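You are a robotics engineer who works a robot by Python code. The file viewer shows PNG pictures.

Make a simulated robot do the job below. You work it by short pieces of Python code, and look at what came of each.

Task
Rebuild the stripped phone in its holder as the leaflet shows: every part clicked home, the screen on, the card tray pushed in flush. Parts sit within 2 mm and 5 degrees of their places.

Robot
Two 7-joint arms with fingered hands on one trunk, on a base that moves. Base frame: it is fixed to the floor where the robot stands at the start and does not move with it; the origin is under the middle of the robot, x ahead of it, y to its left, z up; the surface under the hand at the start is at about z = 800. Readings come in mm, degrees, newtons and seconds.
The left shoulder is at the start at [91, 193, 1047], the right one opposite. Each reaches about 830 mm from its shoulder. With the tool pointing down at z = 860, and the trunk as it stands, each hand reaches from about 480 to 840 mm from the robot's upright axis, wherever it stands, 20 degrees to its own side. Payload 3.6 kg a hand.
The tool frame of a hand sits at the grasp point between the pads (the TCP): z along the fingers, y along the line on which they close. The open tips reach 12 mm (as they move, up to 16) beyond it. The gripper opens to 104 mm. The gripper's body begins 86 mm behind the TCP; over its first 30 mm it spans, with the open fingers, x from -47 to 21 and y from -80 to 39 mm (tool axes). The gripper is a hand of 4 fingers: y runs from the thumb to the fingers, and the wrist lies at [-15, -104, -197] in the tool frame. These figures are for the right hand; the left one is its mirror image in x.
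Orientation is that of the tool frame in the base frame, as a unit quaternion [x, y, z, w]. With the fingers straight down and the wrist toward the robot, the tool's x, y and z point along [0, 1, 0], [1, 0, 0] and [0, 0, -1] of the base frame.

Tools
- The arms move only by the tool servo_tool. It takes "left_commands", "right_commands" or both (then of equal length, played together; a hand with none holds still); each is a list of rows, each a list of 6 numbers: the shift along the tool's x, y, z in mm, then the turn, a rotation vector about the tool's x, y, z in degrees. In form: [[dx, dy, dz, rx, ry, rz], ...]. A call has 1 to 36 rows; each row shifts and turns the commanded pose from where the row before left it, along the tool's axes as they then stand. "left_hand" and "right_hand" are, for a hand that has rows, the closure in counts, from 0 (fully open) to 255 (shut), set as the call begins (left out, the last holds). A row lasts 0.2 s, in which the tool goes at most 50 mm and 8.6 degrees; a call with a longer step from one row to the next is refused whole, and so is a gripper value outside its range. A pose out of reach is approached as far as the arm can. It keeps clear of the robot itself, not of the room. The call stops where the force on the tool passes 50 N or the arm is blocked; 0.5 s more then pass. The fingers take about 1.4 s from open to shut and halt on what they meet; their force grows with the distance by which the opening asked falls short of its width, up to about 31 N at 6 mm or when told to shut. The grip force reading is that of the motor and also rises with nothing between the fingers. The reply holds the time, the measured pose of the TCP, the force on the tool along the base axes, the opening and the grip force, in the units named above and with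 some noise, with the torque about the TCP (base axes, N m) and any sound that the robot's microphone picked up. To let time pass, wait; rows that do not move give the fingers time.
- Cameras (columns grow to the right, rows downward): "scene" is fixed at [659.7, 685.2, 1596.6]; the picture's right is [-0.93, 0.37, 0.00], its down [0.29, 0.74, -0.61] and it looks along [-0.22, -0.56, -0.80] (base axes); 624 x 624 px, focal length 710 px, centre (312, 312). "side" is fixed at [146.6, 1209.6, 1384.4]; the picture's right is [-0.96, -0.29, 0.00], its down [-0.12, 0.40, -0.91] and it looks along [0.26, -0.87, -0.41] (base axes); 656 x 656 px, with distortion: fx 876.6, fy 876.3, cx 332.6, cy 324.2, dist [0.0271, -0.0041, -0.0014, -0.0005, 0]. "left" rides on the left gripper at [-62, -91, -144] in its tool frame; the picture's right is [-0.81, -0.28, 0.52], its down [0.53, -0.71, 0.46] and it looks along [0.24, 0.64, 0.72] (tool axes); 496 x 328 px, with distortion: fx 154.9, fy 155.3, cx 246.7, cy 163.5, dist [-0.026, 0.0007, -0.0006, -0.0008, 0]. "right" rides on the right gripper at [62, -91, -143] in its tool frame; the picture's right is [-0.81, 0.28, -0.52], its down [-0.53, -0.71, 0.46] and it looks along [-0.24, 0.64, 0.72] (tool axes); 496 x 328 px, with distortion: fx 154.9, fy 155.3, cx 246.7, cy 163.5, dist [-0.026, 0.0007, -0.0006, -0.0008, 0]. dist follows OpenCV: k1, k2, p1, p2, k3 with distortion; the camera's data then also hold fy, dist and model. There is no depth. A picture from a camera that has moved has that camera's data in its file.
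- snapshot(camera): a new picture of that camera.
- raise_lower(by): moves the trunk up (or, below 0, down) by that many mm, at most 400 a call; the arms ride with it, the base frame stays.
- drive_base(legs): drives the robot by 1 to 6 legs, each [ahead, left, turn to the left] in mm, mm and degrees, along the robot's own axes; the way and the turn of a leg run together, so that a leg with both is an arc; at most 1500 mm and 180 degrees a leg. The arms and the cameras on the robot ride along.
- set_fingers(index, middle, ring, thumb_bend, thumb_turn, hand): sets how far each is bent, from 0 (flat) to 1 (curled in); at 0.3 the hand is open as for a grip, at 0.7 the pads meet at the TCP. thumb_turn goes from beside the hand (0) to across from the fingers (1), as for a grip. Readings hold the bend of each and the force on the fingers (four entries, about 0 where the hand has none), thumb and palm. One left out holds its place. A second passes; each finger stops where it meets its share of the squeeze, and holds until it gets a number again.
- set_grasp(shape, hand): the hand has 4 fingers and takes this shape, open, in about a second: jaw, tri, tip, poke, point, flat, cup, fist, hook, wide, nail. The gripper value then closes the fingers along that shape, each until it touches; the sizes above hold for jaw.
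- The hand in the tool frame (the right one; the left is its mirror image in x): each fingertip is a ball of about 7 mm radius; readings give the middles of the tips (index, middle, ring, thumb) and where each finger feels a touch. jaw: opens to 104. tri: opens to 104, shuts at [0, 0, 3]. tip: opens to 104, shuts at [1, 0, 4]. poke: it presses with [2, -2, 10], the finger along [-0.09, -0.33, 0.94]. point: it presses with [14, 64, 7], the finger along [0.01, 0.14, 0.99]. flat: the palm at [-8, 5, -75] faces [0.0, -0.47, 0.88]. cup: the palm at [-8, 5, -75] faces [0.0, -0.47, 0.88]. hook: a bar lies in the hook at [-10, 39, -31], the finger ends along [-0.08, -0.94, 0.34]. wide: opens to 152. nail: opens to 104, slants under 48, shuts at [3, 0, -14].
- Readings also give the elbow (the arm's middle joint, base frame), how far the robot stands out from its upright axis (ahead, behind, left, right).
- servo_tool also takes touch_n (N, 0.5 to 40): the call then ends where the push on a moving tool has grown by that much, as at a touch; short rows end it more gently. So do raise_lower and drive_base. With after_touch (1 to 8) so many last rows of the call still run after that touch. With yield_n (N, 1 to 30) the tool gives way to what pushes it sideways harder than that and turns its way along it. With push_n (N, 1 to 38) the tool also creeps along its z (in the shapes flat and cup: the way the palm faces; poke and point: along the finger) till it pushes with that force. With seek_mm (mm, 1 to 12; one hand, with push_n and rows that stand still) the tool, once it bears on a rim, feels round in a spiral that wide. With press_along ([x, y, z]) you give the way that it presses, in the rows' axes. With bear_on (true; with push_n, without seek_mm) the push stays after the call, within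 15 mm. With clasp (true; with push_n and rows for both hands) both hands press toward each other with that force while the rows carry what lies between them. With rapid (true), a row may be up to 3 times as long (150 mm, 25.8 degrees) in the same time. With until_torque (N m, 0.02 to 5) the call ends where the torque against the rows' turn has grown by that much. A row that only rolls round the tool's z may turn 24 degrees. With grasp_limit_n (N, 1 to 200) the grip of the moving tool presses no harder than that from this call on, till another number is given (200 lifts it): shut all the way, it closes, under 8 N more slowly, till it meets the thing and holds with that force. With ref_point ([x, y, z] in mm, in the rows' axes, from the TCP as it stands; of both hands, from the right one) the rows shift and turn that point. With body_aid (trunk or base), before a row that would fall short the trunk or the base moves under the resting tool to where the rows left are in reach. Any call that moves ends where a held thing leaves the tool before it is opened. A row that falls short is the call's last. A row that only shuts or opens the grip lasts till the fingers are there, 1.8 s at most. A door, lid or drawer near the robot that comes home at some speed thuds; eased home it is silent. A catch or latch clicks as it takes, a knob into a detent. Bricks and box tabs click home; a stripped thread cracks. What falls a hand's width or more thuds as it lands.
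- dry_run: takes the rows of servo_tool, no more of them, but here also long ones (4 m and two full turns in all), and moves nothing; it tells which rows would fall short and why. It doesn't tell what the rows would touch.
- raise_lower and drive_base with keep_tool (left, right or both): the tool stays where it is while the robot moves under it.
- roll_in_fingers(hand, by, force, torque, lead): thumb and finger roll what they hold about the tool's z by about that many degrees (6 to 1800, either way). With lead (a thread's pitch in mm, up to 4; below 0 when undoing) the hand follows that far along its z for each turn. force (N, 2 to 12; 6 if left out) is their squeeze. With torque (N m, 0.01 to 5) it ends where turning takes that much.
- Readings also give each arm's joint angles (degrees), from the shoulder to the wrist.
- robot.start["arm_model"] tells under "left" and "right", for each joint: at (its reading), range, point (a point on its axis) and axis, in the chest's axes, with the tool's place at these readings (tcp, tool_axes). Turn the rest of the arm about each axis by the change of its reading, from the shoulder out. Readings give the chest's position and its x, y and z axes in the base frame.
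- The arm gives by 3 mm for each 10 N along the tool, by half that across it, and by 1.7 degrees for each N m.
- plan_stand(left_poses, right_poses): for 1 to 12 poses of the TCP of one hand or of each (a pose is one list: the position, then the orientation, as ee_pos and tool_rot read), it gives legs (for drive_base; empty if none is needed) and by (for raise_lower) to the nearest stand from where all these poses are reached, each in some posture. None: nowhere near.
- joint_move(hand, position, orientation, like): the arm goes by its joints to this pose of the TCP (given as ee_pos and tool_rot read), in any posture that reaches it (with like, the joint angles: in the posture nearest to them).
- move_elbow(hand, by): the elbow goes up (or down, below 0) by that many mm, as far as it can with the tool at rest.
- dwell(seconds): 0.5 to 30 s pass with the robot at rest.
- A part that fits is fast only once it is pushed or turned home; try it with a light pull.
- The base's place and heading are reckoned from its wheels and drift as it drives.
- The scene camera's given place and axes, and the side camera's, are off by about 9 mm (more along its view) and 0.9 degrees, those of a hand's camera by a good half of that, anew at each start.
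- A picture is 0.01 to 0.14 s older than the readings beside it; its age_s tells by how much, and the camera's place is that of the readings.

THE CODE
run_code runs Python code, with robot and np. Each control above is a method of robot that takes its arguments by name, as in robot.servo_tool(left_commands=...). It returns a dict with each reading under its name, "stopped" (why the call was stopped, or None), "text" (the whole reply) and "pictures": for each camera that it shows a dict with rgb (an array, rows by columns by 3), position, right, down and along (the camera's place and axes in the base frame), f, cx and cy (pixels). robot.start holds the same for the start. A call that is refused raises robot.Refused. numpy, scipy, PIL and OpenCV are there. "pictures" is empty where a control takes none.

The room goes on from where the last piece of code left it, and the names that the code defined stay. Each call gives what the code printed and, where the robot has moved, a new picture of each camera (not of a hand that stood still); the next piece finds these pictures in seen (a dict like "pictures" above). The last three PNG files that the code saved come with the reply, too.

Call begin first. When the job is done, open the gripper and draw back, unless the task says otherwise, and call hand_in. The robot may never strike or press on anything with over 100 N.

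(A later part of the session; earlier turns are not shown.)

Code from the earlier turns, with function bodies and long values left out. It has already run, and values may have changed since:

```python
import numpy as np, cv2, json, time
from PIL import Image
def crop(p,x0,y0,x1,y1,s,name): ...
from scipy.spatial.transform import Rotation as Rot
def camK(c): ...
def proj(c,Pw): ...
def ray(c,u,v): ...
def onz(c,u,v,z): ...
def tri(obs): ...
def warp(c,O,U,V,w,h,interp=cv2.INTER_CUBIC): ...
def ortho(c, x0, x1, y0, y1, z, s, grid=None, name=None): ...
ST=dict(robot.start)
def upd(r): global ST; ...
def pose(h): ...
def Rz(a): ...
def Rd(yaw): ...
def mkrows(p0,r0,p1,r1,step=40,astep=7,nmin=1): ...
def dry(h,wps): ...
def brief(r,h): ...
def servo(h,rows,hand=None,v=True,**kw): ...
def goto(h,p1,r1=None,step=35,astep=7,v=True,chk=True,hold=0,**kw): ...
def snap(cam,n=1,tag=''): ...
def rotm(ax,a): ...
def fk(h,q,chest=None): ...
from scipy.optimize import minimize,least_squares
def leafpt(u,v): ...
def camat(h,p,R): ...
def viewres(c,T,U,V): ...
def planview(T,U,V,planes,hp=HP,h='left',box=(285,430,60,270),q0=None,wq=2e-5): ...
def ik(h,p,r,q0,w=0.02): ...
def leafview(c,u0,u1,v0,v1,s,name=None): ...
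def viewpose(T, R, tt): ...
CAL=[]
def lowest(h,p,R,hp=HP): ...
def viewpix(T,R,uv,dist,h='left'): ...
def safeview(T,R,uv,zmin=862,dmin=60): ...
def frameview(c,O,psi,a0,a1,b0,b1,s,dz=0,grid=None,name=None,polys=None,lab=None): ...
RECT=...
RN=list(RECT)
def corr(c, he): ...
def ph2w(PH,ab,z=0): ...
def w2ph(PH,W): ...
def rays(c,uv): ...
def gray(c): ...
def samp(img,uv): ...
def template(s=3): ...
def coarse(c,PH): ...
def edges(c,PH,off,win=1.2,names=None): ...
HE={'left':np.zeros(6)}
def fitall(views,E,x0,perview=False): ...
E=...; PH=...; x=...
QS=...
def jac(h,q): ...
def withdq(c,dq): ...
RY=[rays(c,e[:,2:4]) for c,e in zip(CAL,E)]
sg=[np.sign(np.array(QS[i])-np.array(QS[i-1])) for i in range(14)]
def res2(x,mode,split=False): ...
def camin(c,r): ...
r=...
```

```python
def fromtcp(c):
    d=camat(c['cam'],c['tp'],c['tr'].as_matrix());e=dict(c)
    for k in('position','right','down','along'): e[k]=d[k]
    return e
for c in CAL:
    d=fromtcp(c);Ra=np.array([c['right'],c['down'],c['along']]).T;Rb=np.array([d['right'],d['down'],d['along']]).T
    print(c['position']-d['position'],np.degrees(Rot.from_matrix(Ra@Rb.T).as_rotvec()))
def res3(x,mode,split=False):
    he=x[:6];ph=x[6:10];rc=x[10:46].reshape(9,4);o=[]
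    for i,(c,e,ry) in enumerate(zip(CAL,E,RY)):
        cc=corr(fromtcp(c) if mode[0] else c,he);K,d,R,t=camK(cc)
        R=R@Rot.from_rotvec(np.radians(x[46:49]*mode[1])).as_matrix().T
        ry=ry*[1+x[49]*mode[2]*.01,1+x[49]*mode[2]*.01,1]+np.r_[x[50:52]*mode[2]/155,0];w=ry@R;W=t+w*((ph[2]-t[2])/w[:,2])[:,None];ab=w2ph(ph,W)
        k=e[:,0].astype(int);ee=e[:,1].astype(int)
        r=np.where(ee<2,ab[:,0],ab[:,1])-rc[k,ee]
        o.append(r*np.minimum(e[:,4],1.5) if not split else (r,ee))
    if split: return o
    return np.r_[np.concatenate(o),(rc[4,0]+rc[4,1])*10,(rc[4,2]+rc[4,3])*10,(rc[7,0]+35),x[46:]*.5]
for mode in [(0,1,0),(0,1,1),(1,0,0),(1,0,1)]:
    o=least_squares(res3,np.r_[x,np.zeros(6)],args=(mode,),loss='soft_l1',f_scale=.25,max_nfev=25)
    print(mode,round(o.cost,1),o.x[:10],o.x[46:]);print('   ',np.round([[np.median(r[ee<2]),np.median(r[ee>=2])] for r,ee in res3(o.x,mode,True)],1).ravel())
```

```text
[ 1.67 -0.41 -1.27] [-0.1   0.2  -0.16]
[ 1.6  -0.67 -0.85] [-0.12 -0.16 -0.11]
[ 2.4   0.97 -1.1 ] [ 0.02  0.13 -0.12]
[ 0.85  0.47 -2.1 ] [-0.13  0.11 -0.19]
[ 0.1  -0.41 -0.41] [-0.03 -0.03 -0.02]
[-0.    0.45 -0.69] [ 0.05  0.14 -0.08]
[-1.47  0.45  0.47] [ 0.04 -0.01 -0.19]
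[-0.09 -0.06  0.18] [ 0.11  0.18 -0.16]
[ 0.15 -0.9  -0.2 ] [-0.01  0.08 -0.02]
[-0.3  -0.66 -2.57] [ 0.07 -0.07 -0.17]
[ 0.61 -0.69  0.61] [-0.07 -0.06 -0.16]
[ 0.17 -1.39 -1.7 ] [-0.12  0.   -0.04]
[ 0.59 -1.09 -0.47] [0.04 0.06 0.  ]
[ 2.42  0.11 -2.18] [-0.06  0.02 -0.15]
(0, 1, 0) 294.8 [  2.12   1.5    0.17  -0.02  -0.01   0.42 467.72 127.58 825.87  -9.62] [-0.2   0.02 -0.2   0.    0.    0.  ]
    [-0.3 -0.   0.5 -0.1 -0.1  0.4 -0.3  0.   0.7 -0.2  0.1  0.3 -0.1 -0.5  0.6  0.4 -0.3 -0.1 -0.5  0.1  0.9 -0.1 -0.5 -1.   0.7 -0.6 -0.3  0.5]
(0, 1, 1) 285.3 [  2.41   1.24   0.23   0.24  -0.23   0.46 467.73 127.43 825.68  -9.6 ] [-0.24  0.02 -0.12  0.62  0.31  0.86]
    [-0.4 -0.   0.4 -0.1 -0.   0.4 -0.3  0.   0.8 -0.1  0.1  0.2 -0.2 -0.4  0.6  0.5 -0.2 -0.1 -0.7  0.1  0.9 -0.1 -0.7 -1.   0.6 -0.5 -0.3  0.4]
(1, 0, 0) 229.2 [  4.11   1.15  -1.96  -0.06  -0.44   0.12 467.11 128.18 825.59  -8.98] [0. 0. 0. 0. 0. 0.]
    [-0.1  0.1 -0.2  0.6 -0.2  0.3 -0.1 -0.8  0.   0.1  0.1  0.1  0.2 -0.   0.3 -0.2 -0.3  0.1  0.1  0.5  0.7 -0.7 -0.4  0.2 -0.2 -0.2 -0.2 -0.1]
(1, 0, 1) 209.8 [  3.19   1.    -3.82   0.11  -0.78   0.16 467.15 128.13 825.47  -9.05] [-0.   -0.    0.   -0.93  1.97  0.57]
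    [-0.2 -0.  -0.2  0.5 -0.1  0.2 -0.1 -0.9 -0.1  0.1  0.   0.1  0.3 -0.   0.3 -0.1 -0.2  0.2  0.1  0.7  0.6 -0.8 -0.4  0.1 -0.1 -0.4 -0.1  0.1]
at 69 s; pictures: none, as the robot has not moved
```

```python
def mix(c,l,lr):
    d=fromtcp(c);e=dict(c);e['position']=d['position']*(1-l)+c['position']*l
    for k in('right','down','along'): e[k]=d[k]*(1-lr)+c[k]*lr
    return e
def res4(x,split=False):
    he=x[:6];ph=x[6:10];rc=x[10:46].reshape(9,4);o=[]
    for i,(c,e,ry) in enumerate(zip(CAL,E,RY)):
        cc=corr(mix(c,x[46],x[47]),he);K,d,R,t=camK(cc)
        w=ry@R;W=t+w*((ph[2]-t[2])/w[:,2])[:,None];ab=w2ph(ph,W)
        k=e[:,0].astype(int);ee=e[:,1].astype(int)
        r=np.where(ee<2,ab[:,0],ab[:,1])-rc[k,ee]
        o.append(r*np.minimum(e[:,4],1.5) if not split else (r,ee))
    if split: return o
    return np.r_[np.concatenate(o),(rc[4,0]+rc[4,1])*10,(rc[4,2]+rc[4,3])*10,(rc[7,0]+35)]
o=least_squares(res4,np.r_[x,.5,.5],loss='soft_l1',f_scale=.25,max_nfev=25);x4=o.x
print(round(o.cost,1),o.x[:10],o.x[46:]);print('   ',np.round([[np.median(r[ee<2]),np.median(r[ee>=2])] for r,ee in res4(o.x,True)],1).ravel())
def fitview(cc,e,PH,rc,dof=3):
    ry=rays(cc,e[:,2:4]);K,d,R,t=camK(cc);k=e[:,0].astype(int);ee=e[:,1].astype(int)
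    def res(y):
        y=np.r_[y,np.zeros(6-len(y))]
        w=ry@R@Rot.from_rotvec(np.radians(y[[4,5,3]])).as_matrix().T;tt=t+y[:3];W=tt+w*((PH[2]-tt[2])/w[:,2])[:,None];ab=w2ph(PH,W)
        return (np.where(ee<2,ab[:,0],ab[:,1])-rc[k,ee])*np.minimum(e[:,4],1.5)
    o=least_squares(res,np.zeros(dof),loss='soft_l1',f_scale=.2);return o.x,np.median(np.abs(o.fun))
for c,e in zip(CAL,E):
    cc=corr(mix(c,0,1),x4[:6]);print(*fitview(cc,e,x4[6:10],x4[10:46].reshape(9,4),3),c['position']-fromtcp(c)['position'],fitview(cc,e,x4[6:10],x4[10:46].reshape(9,4),6))
```

```text
180.6 [  3.29   1.3   -0.9   -0.1   -0.19   0.11 467.33 128.22 825.67  -9.01] [0.37 0.08]
    [-0.1  0.1 -0.2  0.3  0.   0.3 -0.2 -0.4  0.1  0.   0.1  0.2  0.1 -0.2  0.5 -0.  -0.2  0.1 -0.3  0.3  0.7 -0.4 -0.5 -0.3 -0.1 -0.5 -0.2  0.2]
[ 1.22  0.26 -0.04] 0.09948579171813554 [ 1.67 -0.41 -1.27] (array([ 1.07, -0.2 , -0.14,  0.24,  0.03, -0.05]), np.float64(0.07298586312785389))
[ 0.37  0.12 -1.11] 0.09529826968240716 [ 1.6  -0.67 -0.85] (array([ 0.  ,  0.64, -0.92,  0.09, -0.19, -0.12]), np.float64(0.09198523503052476))
[ 1.24  0.42 -1.06] 0.07767113457767166 [ 2.4   0.97 -1.1 ] (array([-0.09,  1.42, -0.5 , -0.04, -0.31, -0.34]), np.float64(0.06585330054204035))
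[ 1.05  1.07 -1.03] 0.05701668705189751 [ 0.85  0.47 -2.1 ] (array([ 1.35,  1.14, -0.95,  0.04, -0.03,  0.1 ]), np.float64(0.0555782780777869))
[-0.15 -0.06 -0.24] 0.09474019590435535 [ 0.1  -0.41 -0.41] (array([ 1.19, -0.29,  0.08, -0.  ,  0.07,  0.4 ]), np.float64(0.09711151357963824))
[ 0.32 -0.26 -0.3 ] 0.07401290306727817 [-0.    0.45 -0.69] (array([ 0.44, -1.27,  0.03,  0.01,  0.29,  0.04]), np.float64(0.06189932005019472))
[-0.64  0.51  0.67] 0.08196212243499723 [-1.47  0.45  0.47] (array([-0.84, -0.34,  0.83,  0.11,  0.26, -0.04]), np.float64(0.07579451695624861))
[-0.09 -0.02  0.16] 0.12169362283285756 [-0.09 -0.06  0.18] (array([ 0.82, -0.9 ,  0.56,  0.27,  0.19,  0.33]), np.float64(0.08569889951916526))
[ 0.24 -0.08  0.5 ] 0.12817209337970606 [ 0.15 -0.9  -0.2 ] (array([ 0.94, -0.4 ,  1.68,  0.01,  0.19,  0.34]), np.float64(0.1216724160690057))
[-0.19 -0.6  -1.08] 0.10247630677352501 [-0.3  -0.66 -2.57] (array([ 0.74, -0.48, -0.29,  0.22, -0.16,  0.36]), np.float64(0.06476212499096586))
[-0.65  0.56  0.29] 0.14535529915152795 [ 0.61 -0.69  0.61] (array([ 0.48,  0.57,  1.13,  0.2 , -0.12,  0.4 ]), np.float64(0.10283950166836228))
[ 0.6   0.42 -1.54] 0.07498865050457787 [ 0.17 -1.39 -1.7 ] (array([ 1.36,  1.22, -1.36,  0.21, -0.18,  0.16]), np.float64(0.06473001710587355))
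[ 0.56  0.01 -0.59] 0.06688397293454987 [ 0.59 -1.09 -0.47] (array([ 0.06,  0.64, -0.35,  0.03, -0.14, -0.12]), np.float64(0.06190027092414524))
[ 1.42  0.21 -1.02] 0.08724797223873369 [ 2.42  0.11 -2.18] (array([ 1.81,  1.17, -1.36,  0.12, -0.23,  0.1 ]), np.float64(0.07531633251087834))
at 69 s; pictures: none, as the robot has not moved
```

```python
HE['left']=x4[:6];PH=x4[6:10].copy()
for k,n in enumerate(RN): RECT[n]=list(x4[10+4*k:14+4*k])
def cal(c): return corr(mix(c,.4,.15),HE[c['cam']])
def look(h='left',n=2,tag=''):
    c=snap(h,n,tag);c['q']=np.array(ST[h+'_joint angles']);c['tips']=np.array(ST[h+'_fingertips']);d=cal(c);d['raw']=c;return d
MV=[]
cands=[]
for T,yaw,tilt,uv in [((505,400,805),0,(0,40),(370,170)),((575,420,805),0,(0,40),(370,170)),((530,315,805),0,(0,40),(370,170)),((620,320,805),-10,(0,40),(370,170)),((575,410,805),-70,(0,35),(370,170)),((505,410,805),-80,(0,35),(370,170)),((530,315,805),-80,(0,35),(370,170)),((530,320,805),45,(0,25),(360,170)),((550,410,805),50,(0,25),(360,170))]:
    R=Rd(yaw)*Rot.from_euler('xy',tilt,degrees=True)
    p,d=safeview(T,R,uv,838);cands.append((p,R));print(p,d)
print(dry('left',[(np.array([520,330,920.]),Rd(0))]+cands)['text'])
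```

```text
[552.68 489.28 862.72] 144
[622.68 509.28 862.72] 144
[577.68 404.28 862.72] 144
[682.46 399.64 862.72] 144
[676.38 399.07 862.94] 153
[602.94 381.63 862.94] 153
[627.94 286.63 862.94] 153
[489.62 411.52 858.24] 168
[501.8  497.65 858.24] 168
every row is in reach
left fingertips at the last pose, as now bent (base frame): [[535.0, 541.0, 855.0], [507.0, 487.0, 904.0], [496.0, 492.0, 918.0], [461.0, 452.0, 856.0]]
at 69 s; pictures: scene, side
```

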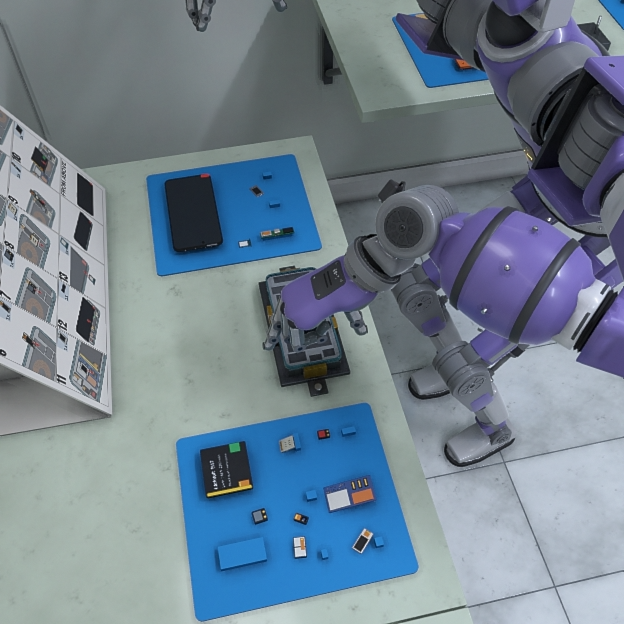

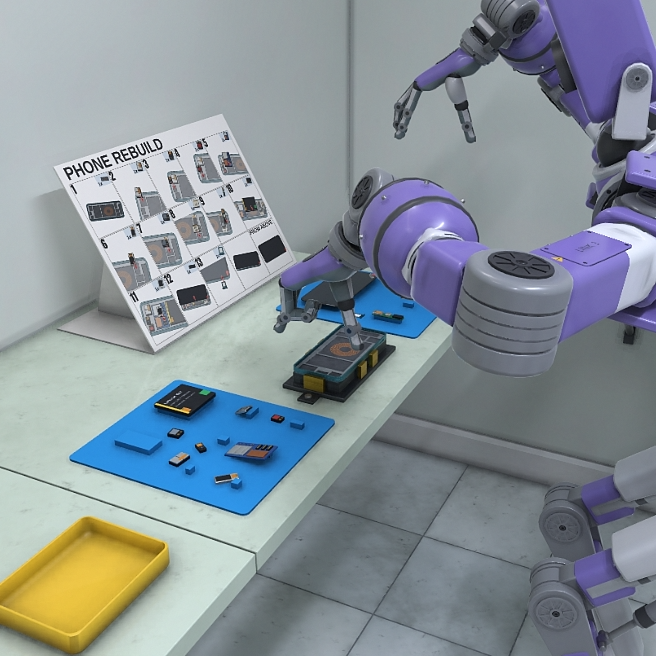

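```python
goto('left',[520,330,920],Rd(0),v=False)
for p,R in cands:
    o=goto('left',p,R,hold=3,v=False);MV.append(look(n=3,tag='matL'));print(o['stopped'],ST['left_ee_pos'],ST['left_elbow'])
goto('left',[540,440,930],Rd(0),v=False)
def tiles(ims,nc,name):
    h=max(i.shape[0] for i in ims);w=max(i.shape[1] for i in ims);nr=-(-len(ims)//nc)
    o=np.zeros((nr*(h+4),nc*(w+4),3),np.uint8)
    for k,i in enumerate(ims): o[k//nc*(h+4):k//nc*(h+4)+i.shape[0],k%nc*(w+4):k%nc*(w+4)+i.shape[1]]=i
    Image.fromarray(o).save(name)
tiles([cv2.resize(c['rgb'][40:300,250:496],None,fx=3,fy=3,interpolation=cv2.INTER_CUBIC) for c in MV[:4]],2,'a.png')
tiles([cv2.resize(c['rgb'][40:300,250:496],None,fx=3,fy=3,interpolation=cv2.INTER_CUBIC) for c in MV[4:8]],2,'b.png')
ortho(MV[4],460,680,290,480,806,6,10,'c.png');
```

```text
None [553.1, 490.0, 863.5] [187.4, 490.6, 1050.7]
None [624.6, 508.1, 862.0] [242.6, 466.7, 1049.5]
None [575.6, 402.2, 863.8] [244.6, 464.0, 1058.6]
None [683.3, 398.9, 860.8] [299.7, 427.1, 1055.4]
None [676.5, 398.9, 863.9] [252.4, 458.1, 1039.7]
None [602.4, 381.5, 863.5] [197.2, 490.0, 1039.1]
None [626.4, 289.6, 861.0] [237.8, 470.8, 1043.5]
None [490.6, 407.3, 860.7] [242.2, 467.5, 1052.0]
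None [502.7, 501.4, 858.3] [218.4, 475.8, 1052.2]
at 90 s; pictures: scene, left, side, a.png, b.png, c.png
```

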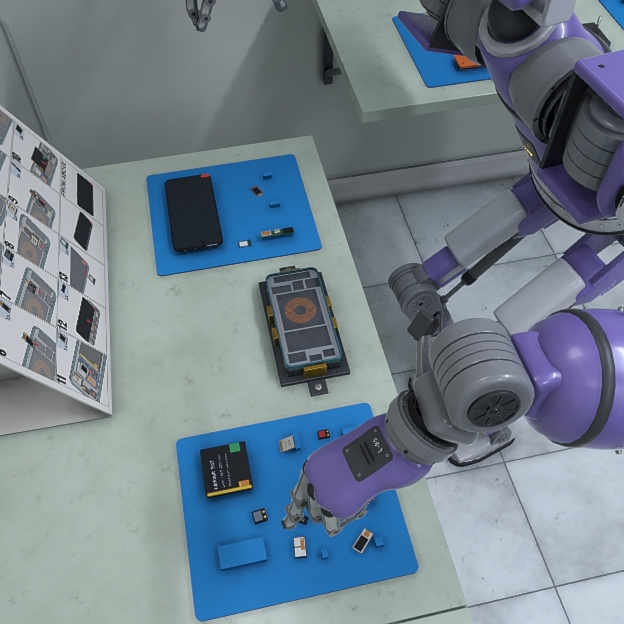

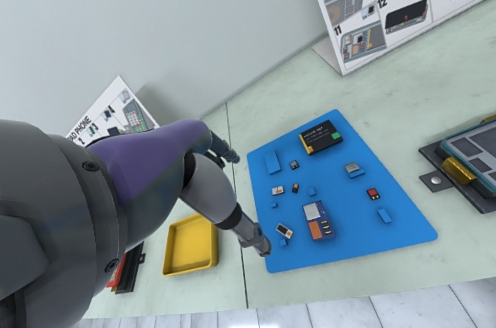

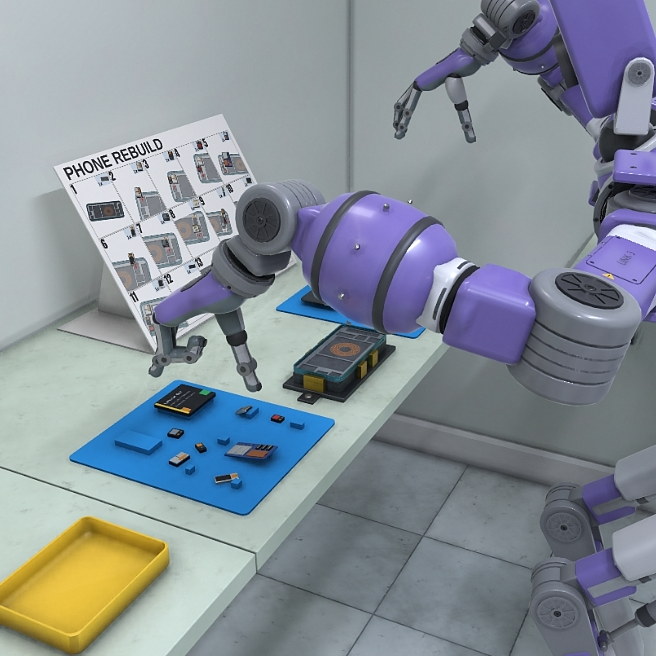

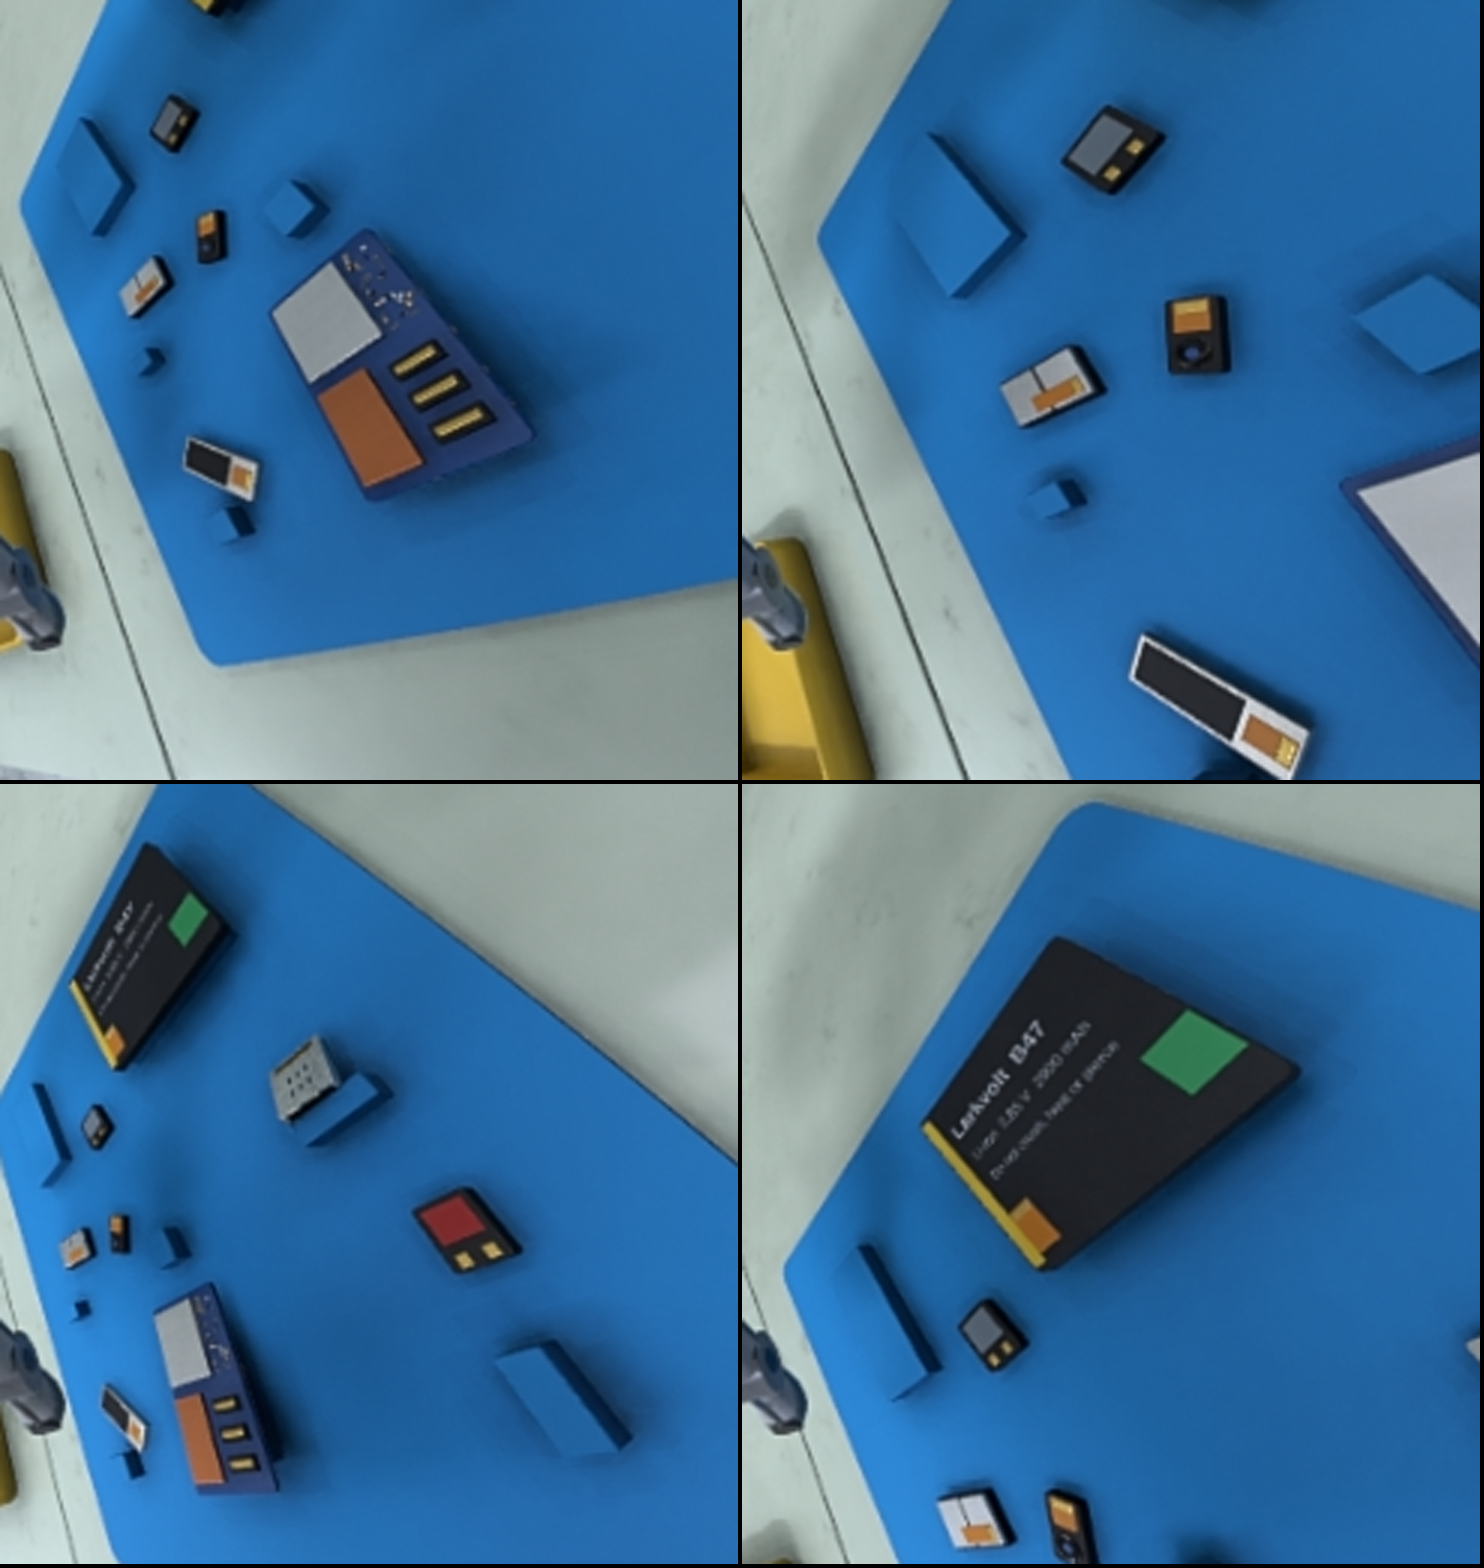

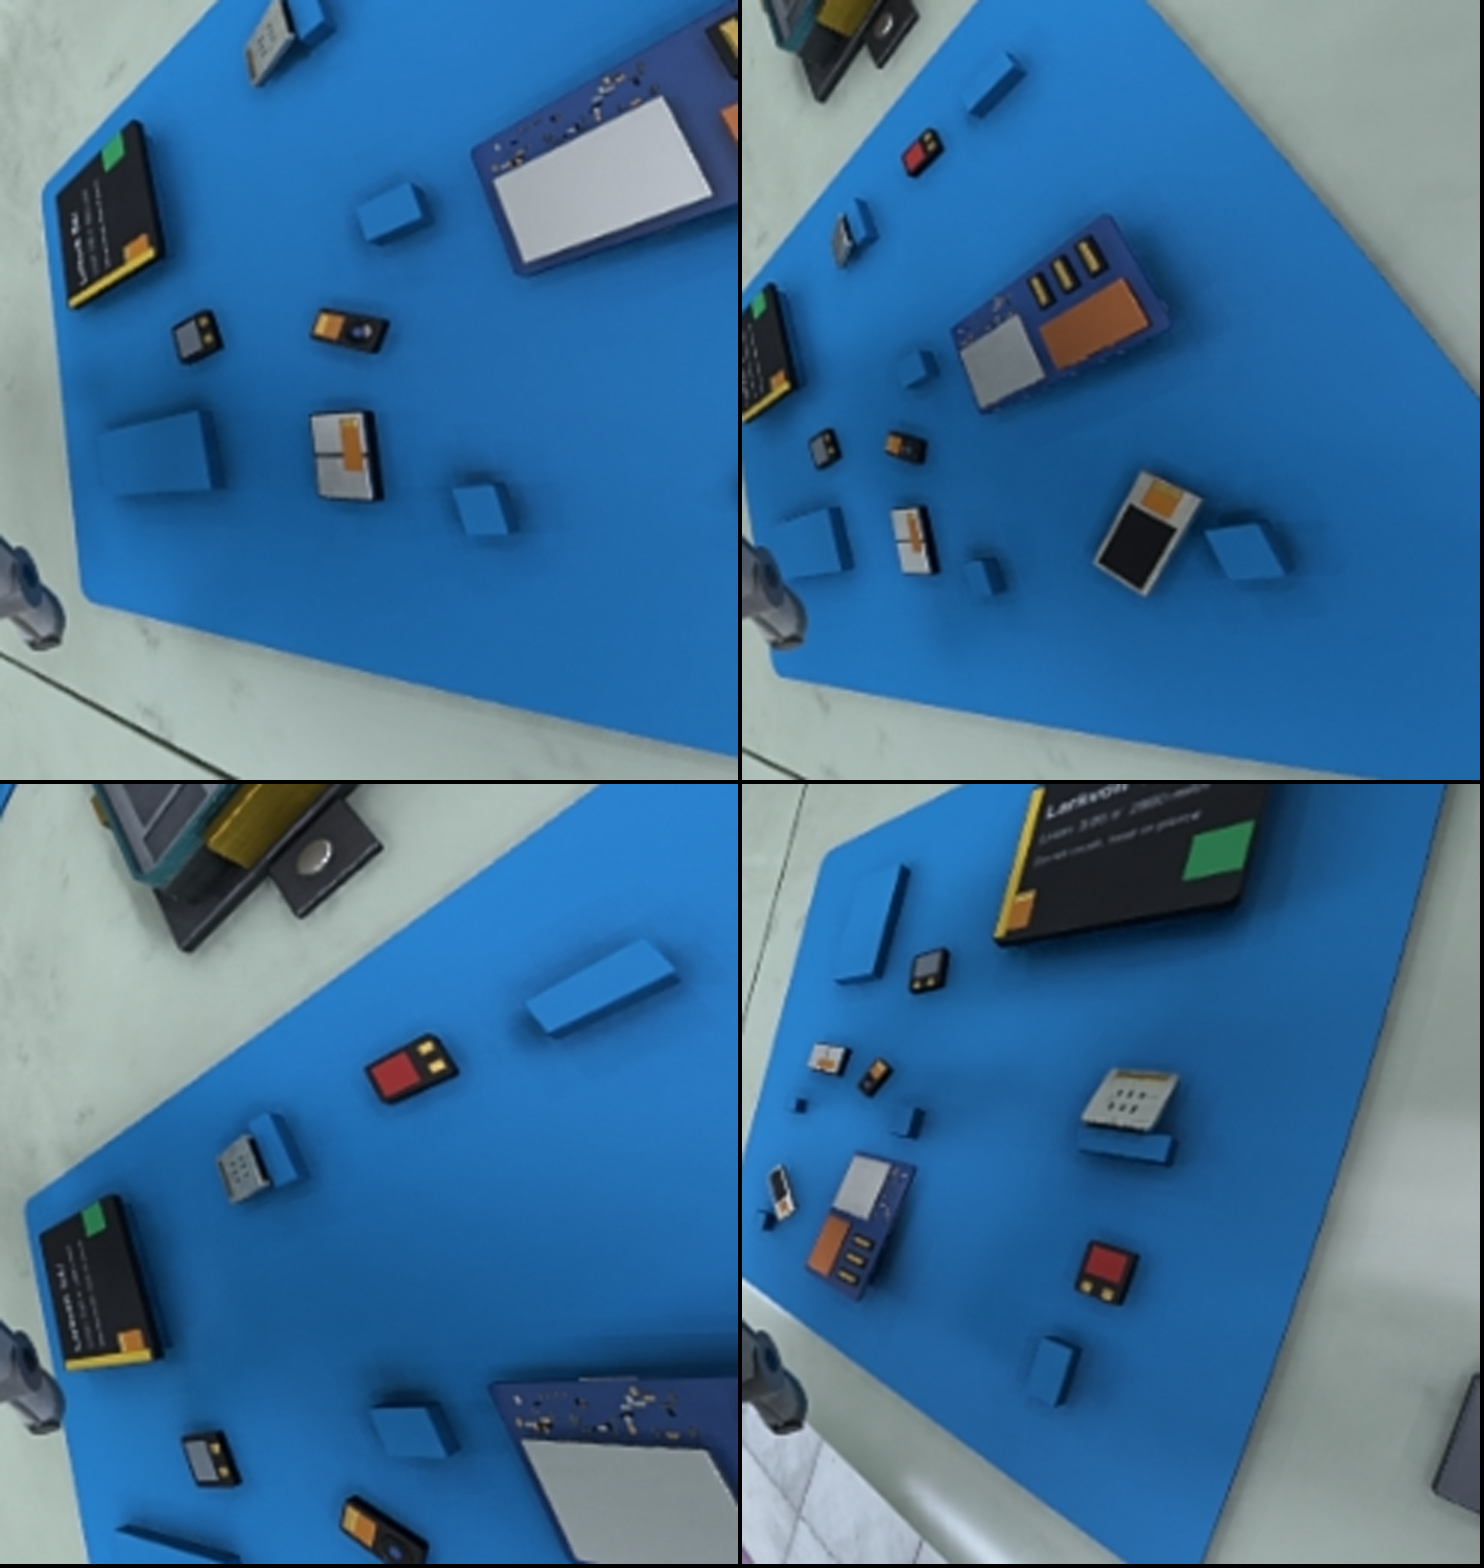

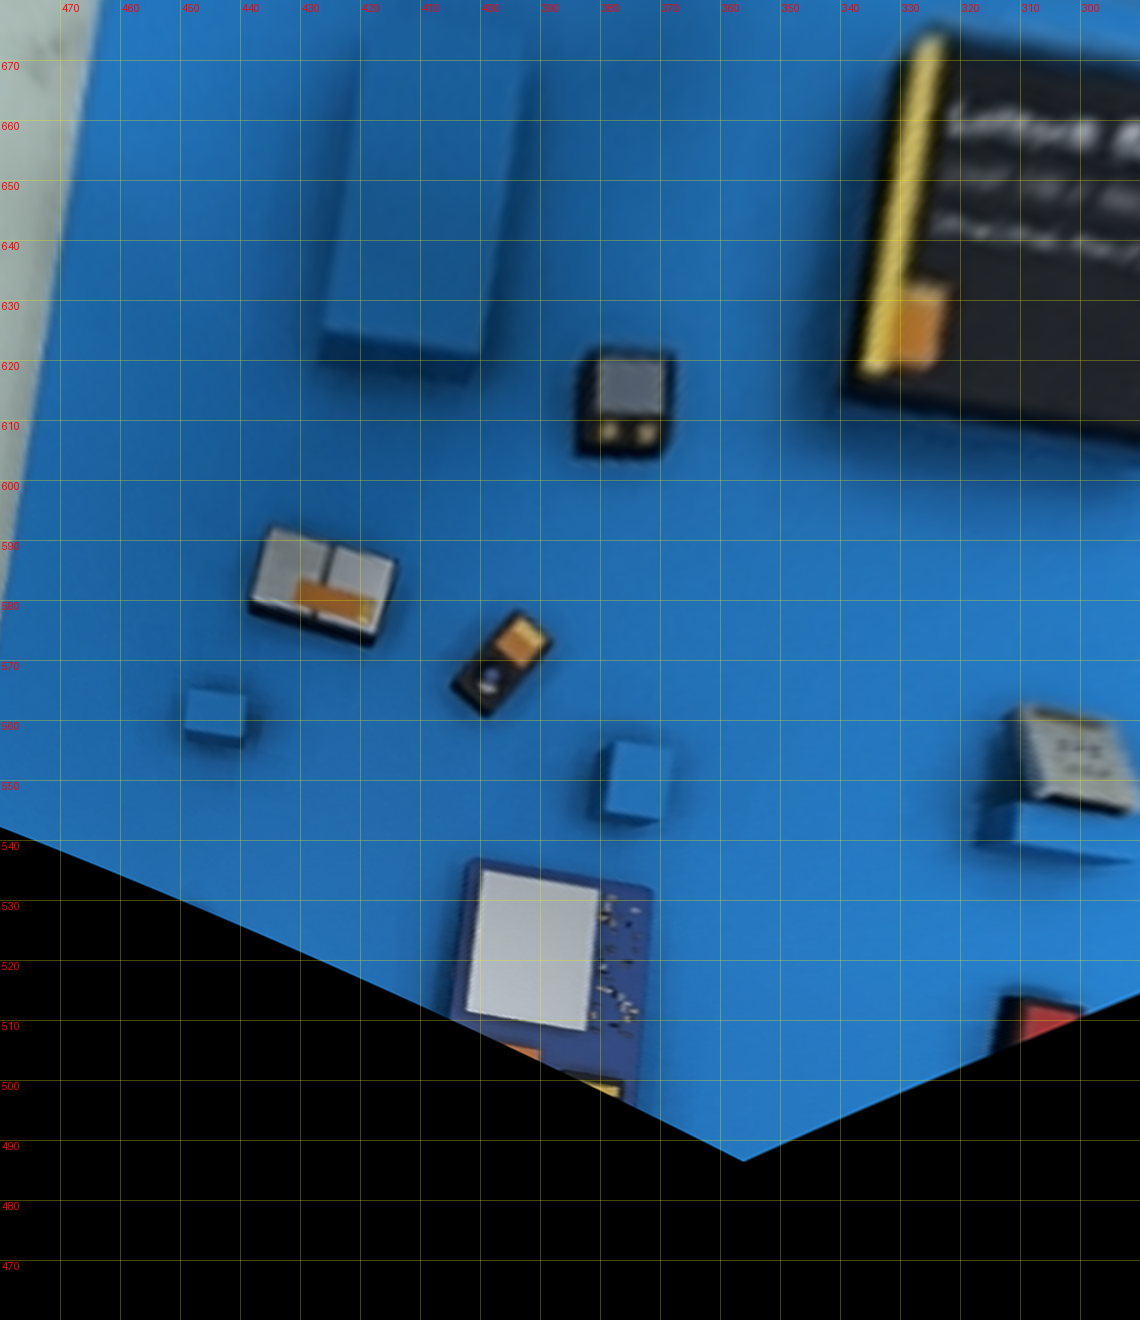

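```python
from scipy.spatial import ConvexHull
CORN=np.array([[i,j,k] for i in(-.5,.5) for j in(-.5,.5) for k in(0,1)])
def boxR(b): return Rot.from_euler('ZYX',[b[3],b[7],b[8]],degrees=True)
def boxpts(b): return boxR(b).apply(CORN*b[4:7])+b[:3]
def chan(c):
    if 'D' not in c:
        f=c['rgbf'] if 'rgbf' in c else c['rgb'].astype(np.float32);c['D']=f[...,2]-f[...,0]
    return c['D']
def siledges(c,b,win=2.2,thr=25,img=None):
    C=boxpts(b);uv=proj(c,C)
    if np.isnan(uv).any(): return []
    hv=ConvexHull(uv).vertices;out=[];D=chan(c) if img is None else img;ts=np.linspace(-win-1,win+1,25);ctr=uv.mean(0)
    PP=[];meta=[]
    for i,j in zip(hv,np.roll(hv,-1)):
        L=np.linalg.norm(uv[j]-uv[i])
        if L<5: continue
        for t in np.arange(2,L-1.9,max(1.5,L/14))/L:
            q=proj(c,np.array([C[i]*(1-t)+C[j]*t,C[i]*(1-t-.01)+C[j]*(t+.01)]));tv=q[1]-q[0];nv=np.array([tv[1],-tv[0]]);nv/=np.linalg.norm(nv)
            if nv@(q[0]-ctr)<0: nv=-nv
            PP.append(q[0]+ts[:,None]*nv);meta.append((i,j))
    if not PP: return []
    PP=np.array(PP);pr=samp(D,PP)
    for k in range(len(PP)):
        p=pr[k]
        if np.isnan(p).any() or (c.get('cam')=='left' and PP[k,12,0]<c.get('xmin',278)): continue
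        p=np.maximum(p,0) if img is None else p;d=np.gradient(p);j=np.argmax(d)
        if j<3 or j>21 or p[j:].max()-p[:j].min()<thr: continue
        f=j+.5*(d[j-1]-d[j+1])/(d[j-1]-2*d[j]+d[j+1])
        out.append((*meta[k],np.interp(f,np.arange(25),PP[k,:,0]),np.interp(f,np.arange(25),PP[k,:,1])))
    return np.array(out)
def silres(c,b,e,ry,dt=0):
    K,d,R,t=camK(c);X=(boxpts(b)-t-dt)@R.T;X=X/X[:,2:]
    A=X[e[:,0].astype(int),:2];B=X[e[:,1].astype(int),:2];T=B-A;T/=np.linalg.norm(T,axis=1)[:,None]
    return ((ry[:,0]-A[:,0])*T[:,1]-(ry[:,1]-A[:,1])*T[:,0])*c['f']
def fitboxes(views,BX,sig,iters=4,vsig=.5,win0=4,zmat=None):
    names=list(sig);B0=np.array([BX[n] for n in names],float);B=B0.copy();Sg=np.array([sig[n] for n in names],float);dts=np.zeros((len(views),3))
    for it in range(iters):
        obs=[]
        for vi,c in enumerate(views):
            cc=dict(c);cc['D']=chan(c);cc['position']=c['position']+dts[vi]
            for k in range(len(names)):
                e=siledges(cc,B[k],win0 if it<2 else 2)
                if len(e)>3: obs.append((vi,k,e,rays(c,e[:,2:4])))
        def res(y):
            Bb=B0+y[:B.size].reshape(B.shape)*Sg;dt=y[B.size:].reshape(-1,3)*vsig
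            return np.concatenate([silres(views[vi],Bb[k],e,ry,dt[vi]) for vi,k,e,ry in obs]+[y*.4])
        o=least_squares(res,np.r_[((B-B0)/np.maximum(Sg,1e-9)).ravel(),dts.ravel()/vsig],loss='soft_l1',f_scale=.3,max_nfev=12)
        B=B0+o.x[:B.size].reshape(B.shape)*Sg;dts=o.x[B.size:].reshape(-1,3)*vsig
    print('med res',np.median(np.abs(o.fun)).round(2),'n',len(o.fun))
    return dict(zip(names,B)),dts
def drawbox(c,b,s=10,half=22,dt=0,extra=None):
    cc=dict(c);cc['position']=c['position']+dt
    ctr=proj(cc,boxpts(b).mean(0))
    if np.isnan(ctr).any(): return np.zeros((2*half*s,2*half*s,3),np.uint8)
    M=np.float32([[s,0,(half-ctr[0])*s],[0,s,(half-ctr[1])*s]])
    im=cv2.warpAffine(c['rgb'],M,(2*half*s,2*half*s),flags=cv2.INTER_CUBIC)
    for bb,col in [(b,(0,255,0))]+[(e,(255,0,255)) for e in (extra or [])]:
        uv=(proj(cc,boxpts(bb))-ctr+half)*s
        if np.isnan(uv).any(): continue
        for i in range(8):
            for j in range(i):
                if np.abs(CORN[i]-CORN[j]).sum()==1: cv2.line(im,tuple(np.int32(uv[i])),tuple(np.int32(uv[j])),col,1,cv2.LINE_AA)
    return im
BX=dict(rcam=[582,426,802,-105,22,13,4.5,0,0],fcam=[569.5,396.5,802,-38,15,8,4,0,0],grey=[612.5,376,802,-92,14,15,4,0,0],ear=[506,306,802,172,14,10,3,0,0],vib=[514,443,802,-142,26,11,3,0,0],batt=[633,304,810,-9,55,61,4,0,0])
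sg0=[5,5,5,10,3,3,3,0,0]
t=time.time();Bf,dts=fitboxes(MV,BX,{n:sg0 for n in BX});print(time.time()-t,dts)
for n in Bf: print(n,Bf[n])
tiles([drawbox(MV[v],Bf[n],6,26,dts[v]) for n,vs in [('rcam',[1,4,5,8]),('fcam',[1,4,6,8]),('grey',[1,3,4,6]),('ear',[2,5,6,7]),('vib',[0,1,5,8])] for v in vs],4,'a.png')
```

```text
med res 0.13 n 1440
9.489108085632324 [[-0.06 -1.43  0.05]
 [-0.64 -0.51  0.07]
 [ 1.08 -0.3  -0.68]
 [-0.06  0.32  0.74]
 [-0.62  0.52 -0.18]
 [ 0.51  0.64 -1.24]
 [-0.15 -0.63  0.03]
 [ 0.84  1.04  0.27]
 [-0.09 -0.06  0.13]]
rcam [ 582.7   426.78  801.85 -105.47   22.81   13.72    3.83    0.      0.  ]
fcam [569.42 396.21 801.97 -42.25  15.79   8.68   3.34   0.     0.  ]
grey [613.02 375.74 802.62 -92.69  14.91  15.92   3.21   0.     0.  ]
ear [505.25 305.53 801.54 169.19  14.36  10.54   3.34   0.     0.  ]
vib [ 513.86  445.98  803.09 -144.47   26.65   11.92    1.81    0.      0.  ]
batt [631.46 309.55 810.74  -9.01  55.44  61.76   3.96   0.     0.  ]
at 90 s; pictures: a.png
```

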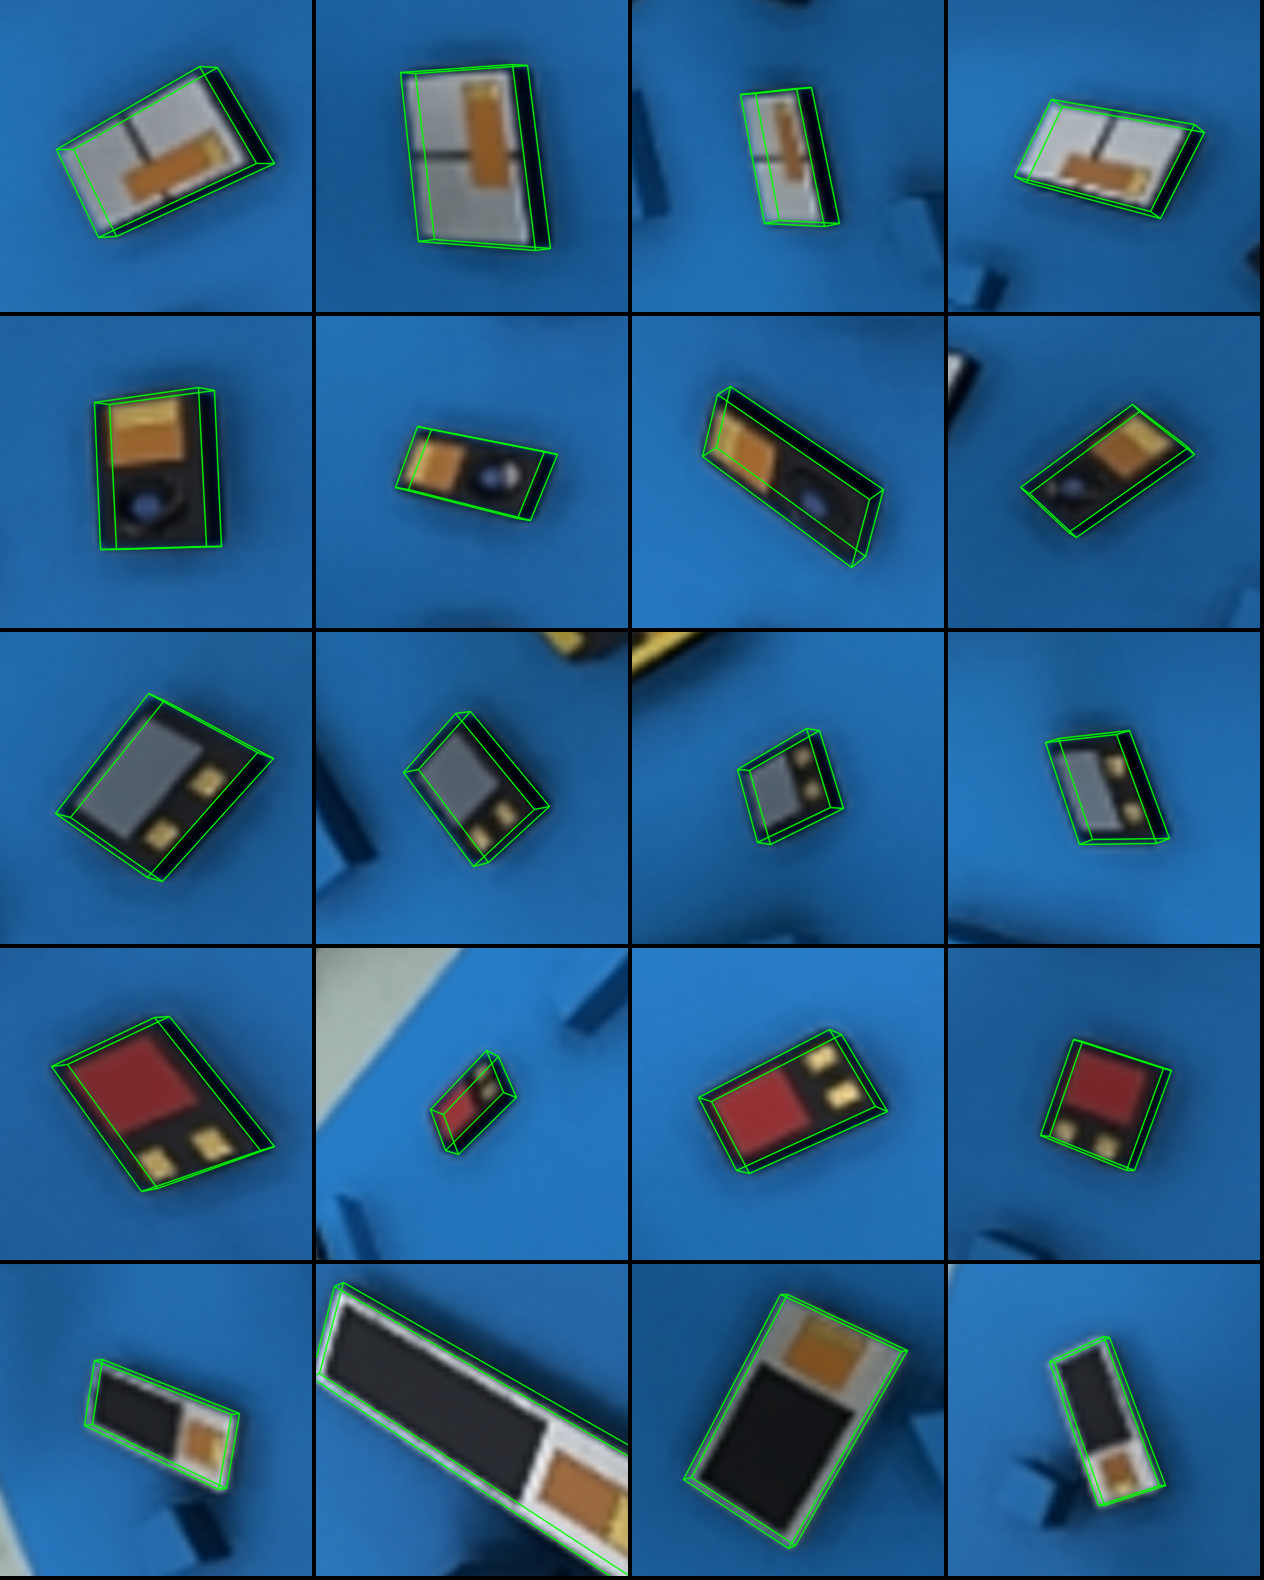

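```python
BX.update(Bf)
goto('left',[600,150,880],Rd(-9),v=False)
ims=[];ims2=[];NAIL=[]
for hv in [100,140,170,185,200,215,230,245,255]:
    r=servo('left',[[0]*6],hand=hv,v=False);r=upd(robot.dwell(seconds=.5))
    t=np.array(r['left_fingertips']);print(hv,r['left_width'],t[0],t[3],r['left_bend'],r['left_grasp_force'],t[1],t[2]);NAIL.append((hv,r['left_width'],t[0],t[3]))
    if hv in(170,200,230,255):
        c=look();p,R=pose('left');uv=proj(c,R.apply(t[[0,3]])+p)
        im=cv2.resize(c['rgb'][150:230,205:285],None,fx=8,fy=8,interpolation=cv2.INTER_CUBIC)
        for u in uv: cv2.circle(im,tuple(np.int32((u-[205,150]+.5)*8)),int(7*155/175*8),(0,255,0),1)
        ims.append(im)
        s=snap('side',2);u=np.int32(proj(s,p));ims2.append(cv2.resize(s['rgb'][u[1]-60:u[1]+20,u[0]-40:u[0]+40],None,fx=8,fy=8,interpolation=cv2.INTER_CUBIC))
tiles(ims,2,'a.png');tiles(ims2,2,'b.png')
```

```text
100 63.4 [ 0.5 38.9 -2.1] [ -0.8 -39.1  -2.4] [0.48, 0.93, 0.95, 0.39, 1.0] 0.0 [  9.   -4.7 -46.8] [ 25.   -7.6 -55.4]
140 45.0 [ -1.   31.  -14.4] [ -0.3 -31.1 -14. ] [0.61, 0.93, 0.95, 0.39, 1.0] 0.2 [  9.8  -4.3 -46.3] [ 25.   -7.1 -54.6]
170 34.4 [ -1.4  24.1 -14.5] [ -1.9 -25.  -14.3] [0.69, 0.93, 0.95, 0.48, 1.0] 0.1 [  9.8  -4.3 -46.3] [ 25.   -7.1 -54.6]
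185 28.4 [ -0.8  20.  -14.3] [ -2.1 -21.9 -15.5] [0.71, 0.93, 0.95, 0.5, 1.0] 0.0 [  9.8  -4.3 -46.3] [ 25.   -7.1 -54.6]
200 21.9 [ -3.6  19.1 -12.3] [ -3.9 -19.1 -15.1] [0.72, 0.93, 0.95, 0.5, 1.0] 0.0 [  9.8  -4.3 -46.3] [ 25.1  -7.1 -55. ]
215 17.1 [ -3.2  14.3 -14.5] [ -3.2 -16.4 -14.9] [0.73, 0.93, 0.95, 0.5, 1.0] 0.0 [  9.8  -4.3 -46.3] [ 24.2  -7.  -55.6]
230 10.7 [ -3.1  12.8 -14. ] [ -2.7 -12.6 -14.4] [0.74, 0.93, 0.95, 0.5, 1.0] 0.1 [  9.8  -4.3 -46.3] [ 24.2  -7.  -55.6]
245 4.4 [ -4.    9.  -13.6] [ -1.9 -10.2 -14.8] [0.75, 0.93, 0.95, 0.5, 1.0] 0.1 [  9.8  -4.3 -46.3] [ 24.2  -7.  -55.6]
255 0.2 [ -4.9   3.7 -14.1] [ -2.4  -4.  -16.7] [0.76, 0.98, 1.0, 0.98, 1.0] 31.0 [  9.7  -4.  -54.8] [ 24.5  -6.3 -62.6]
at 106 s; pictures: scene, left, side, a.png, b.png
```

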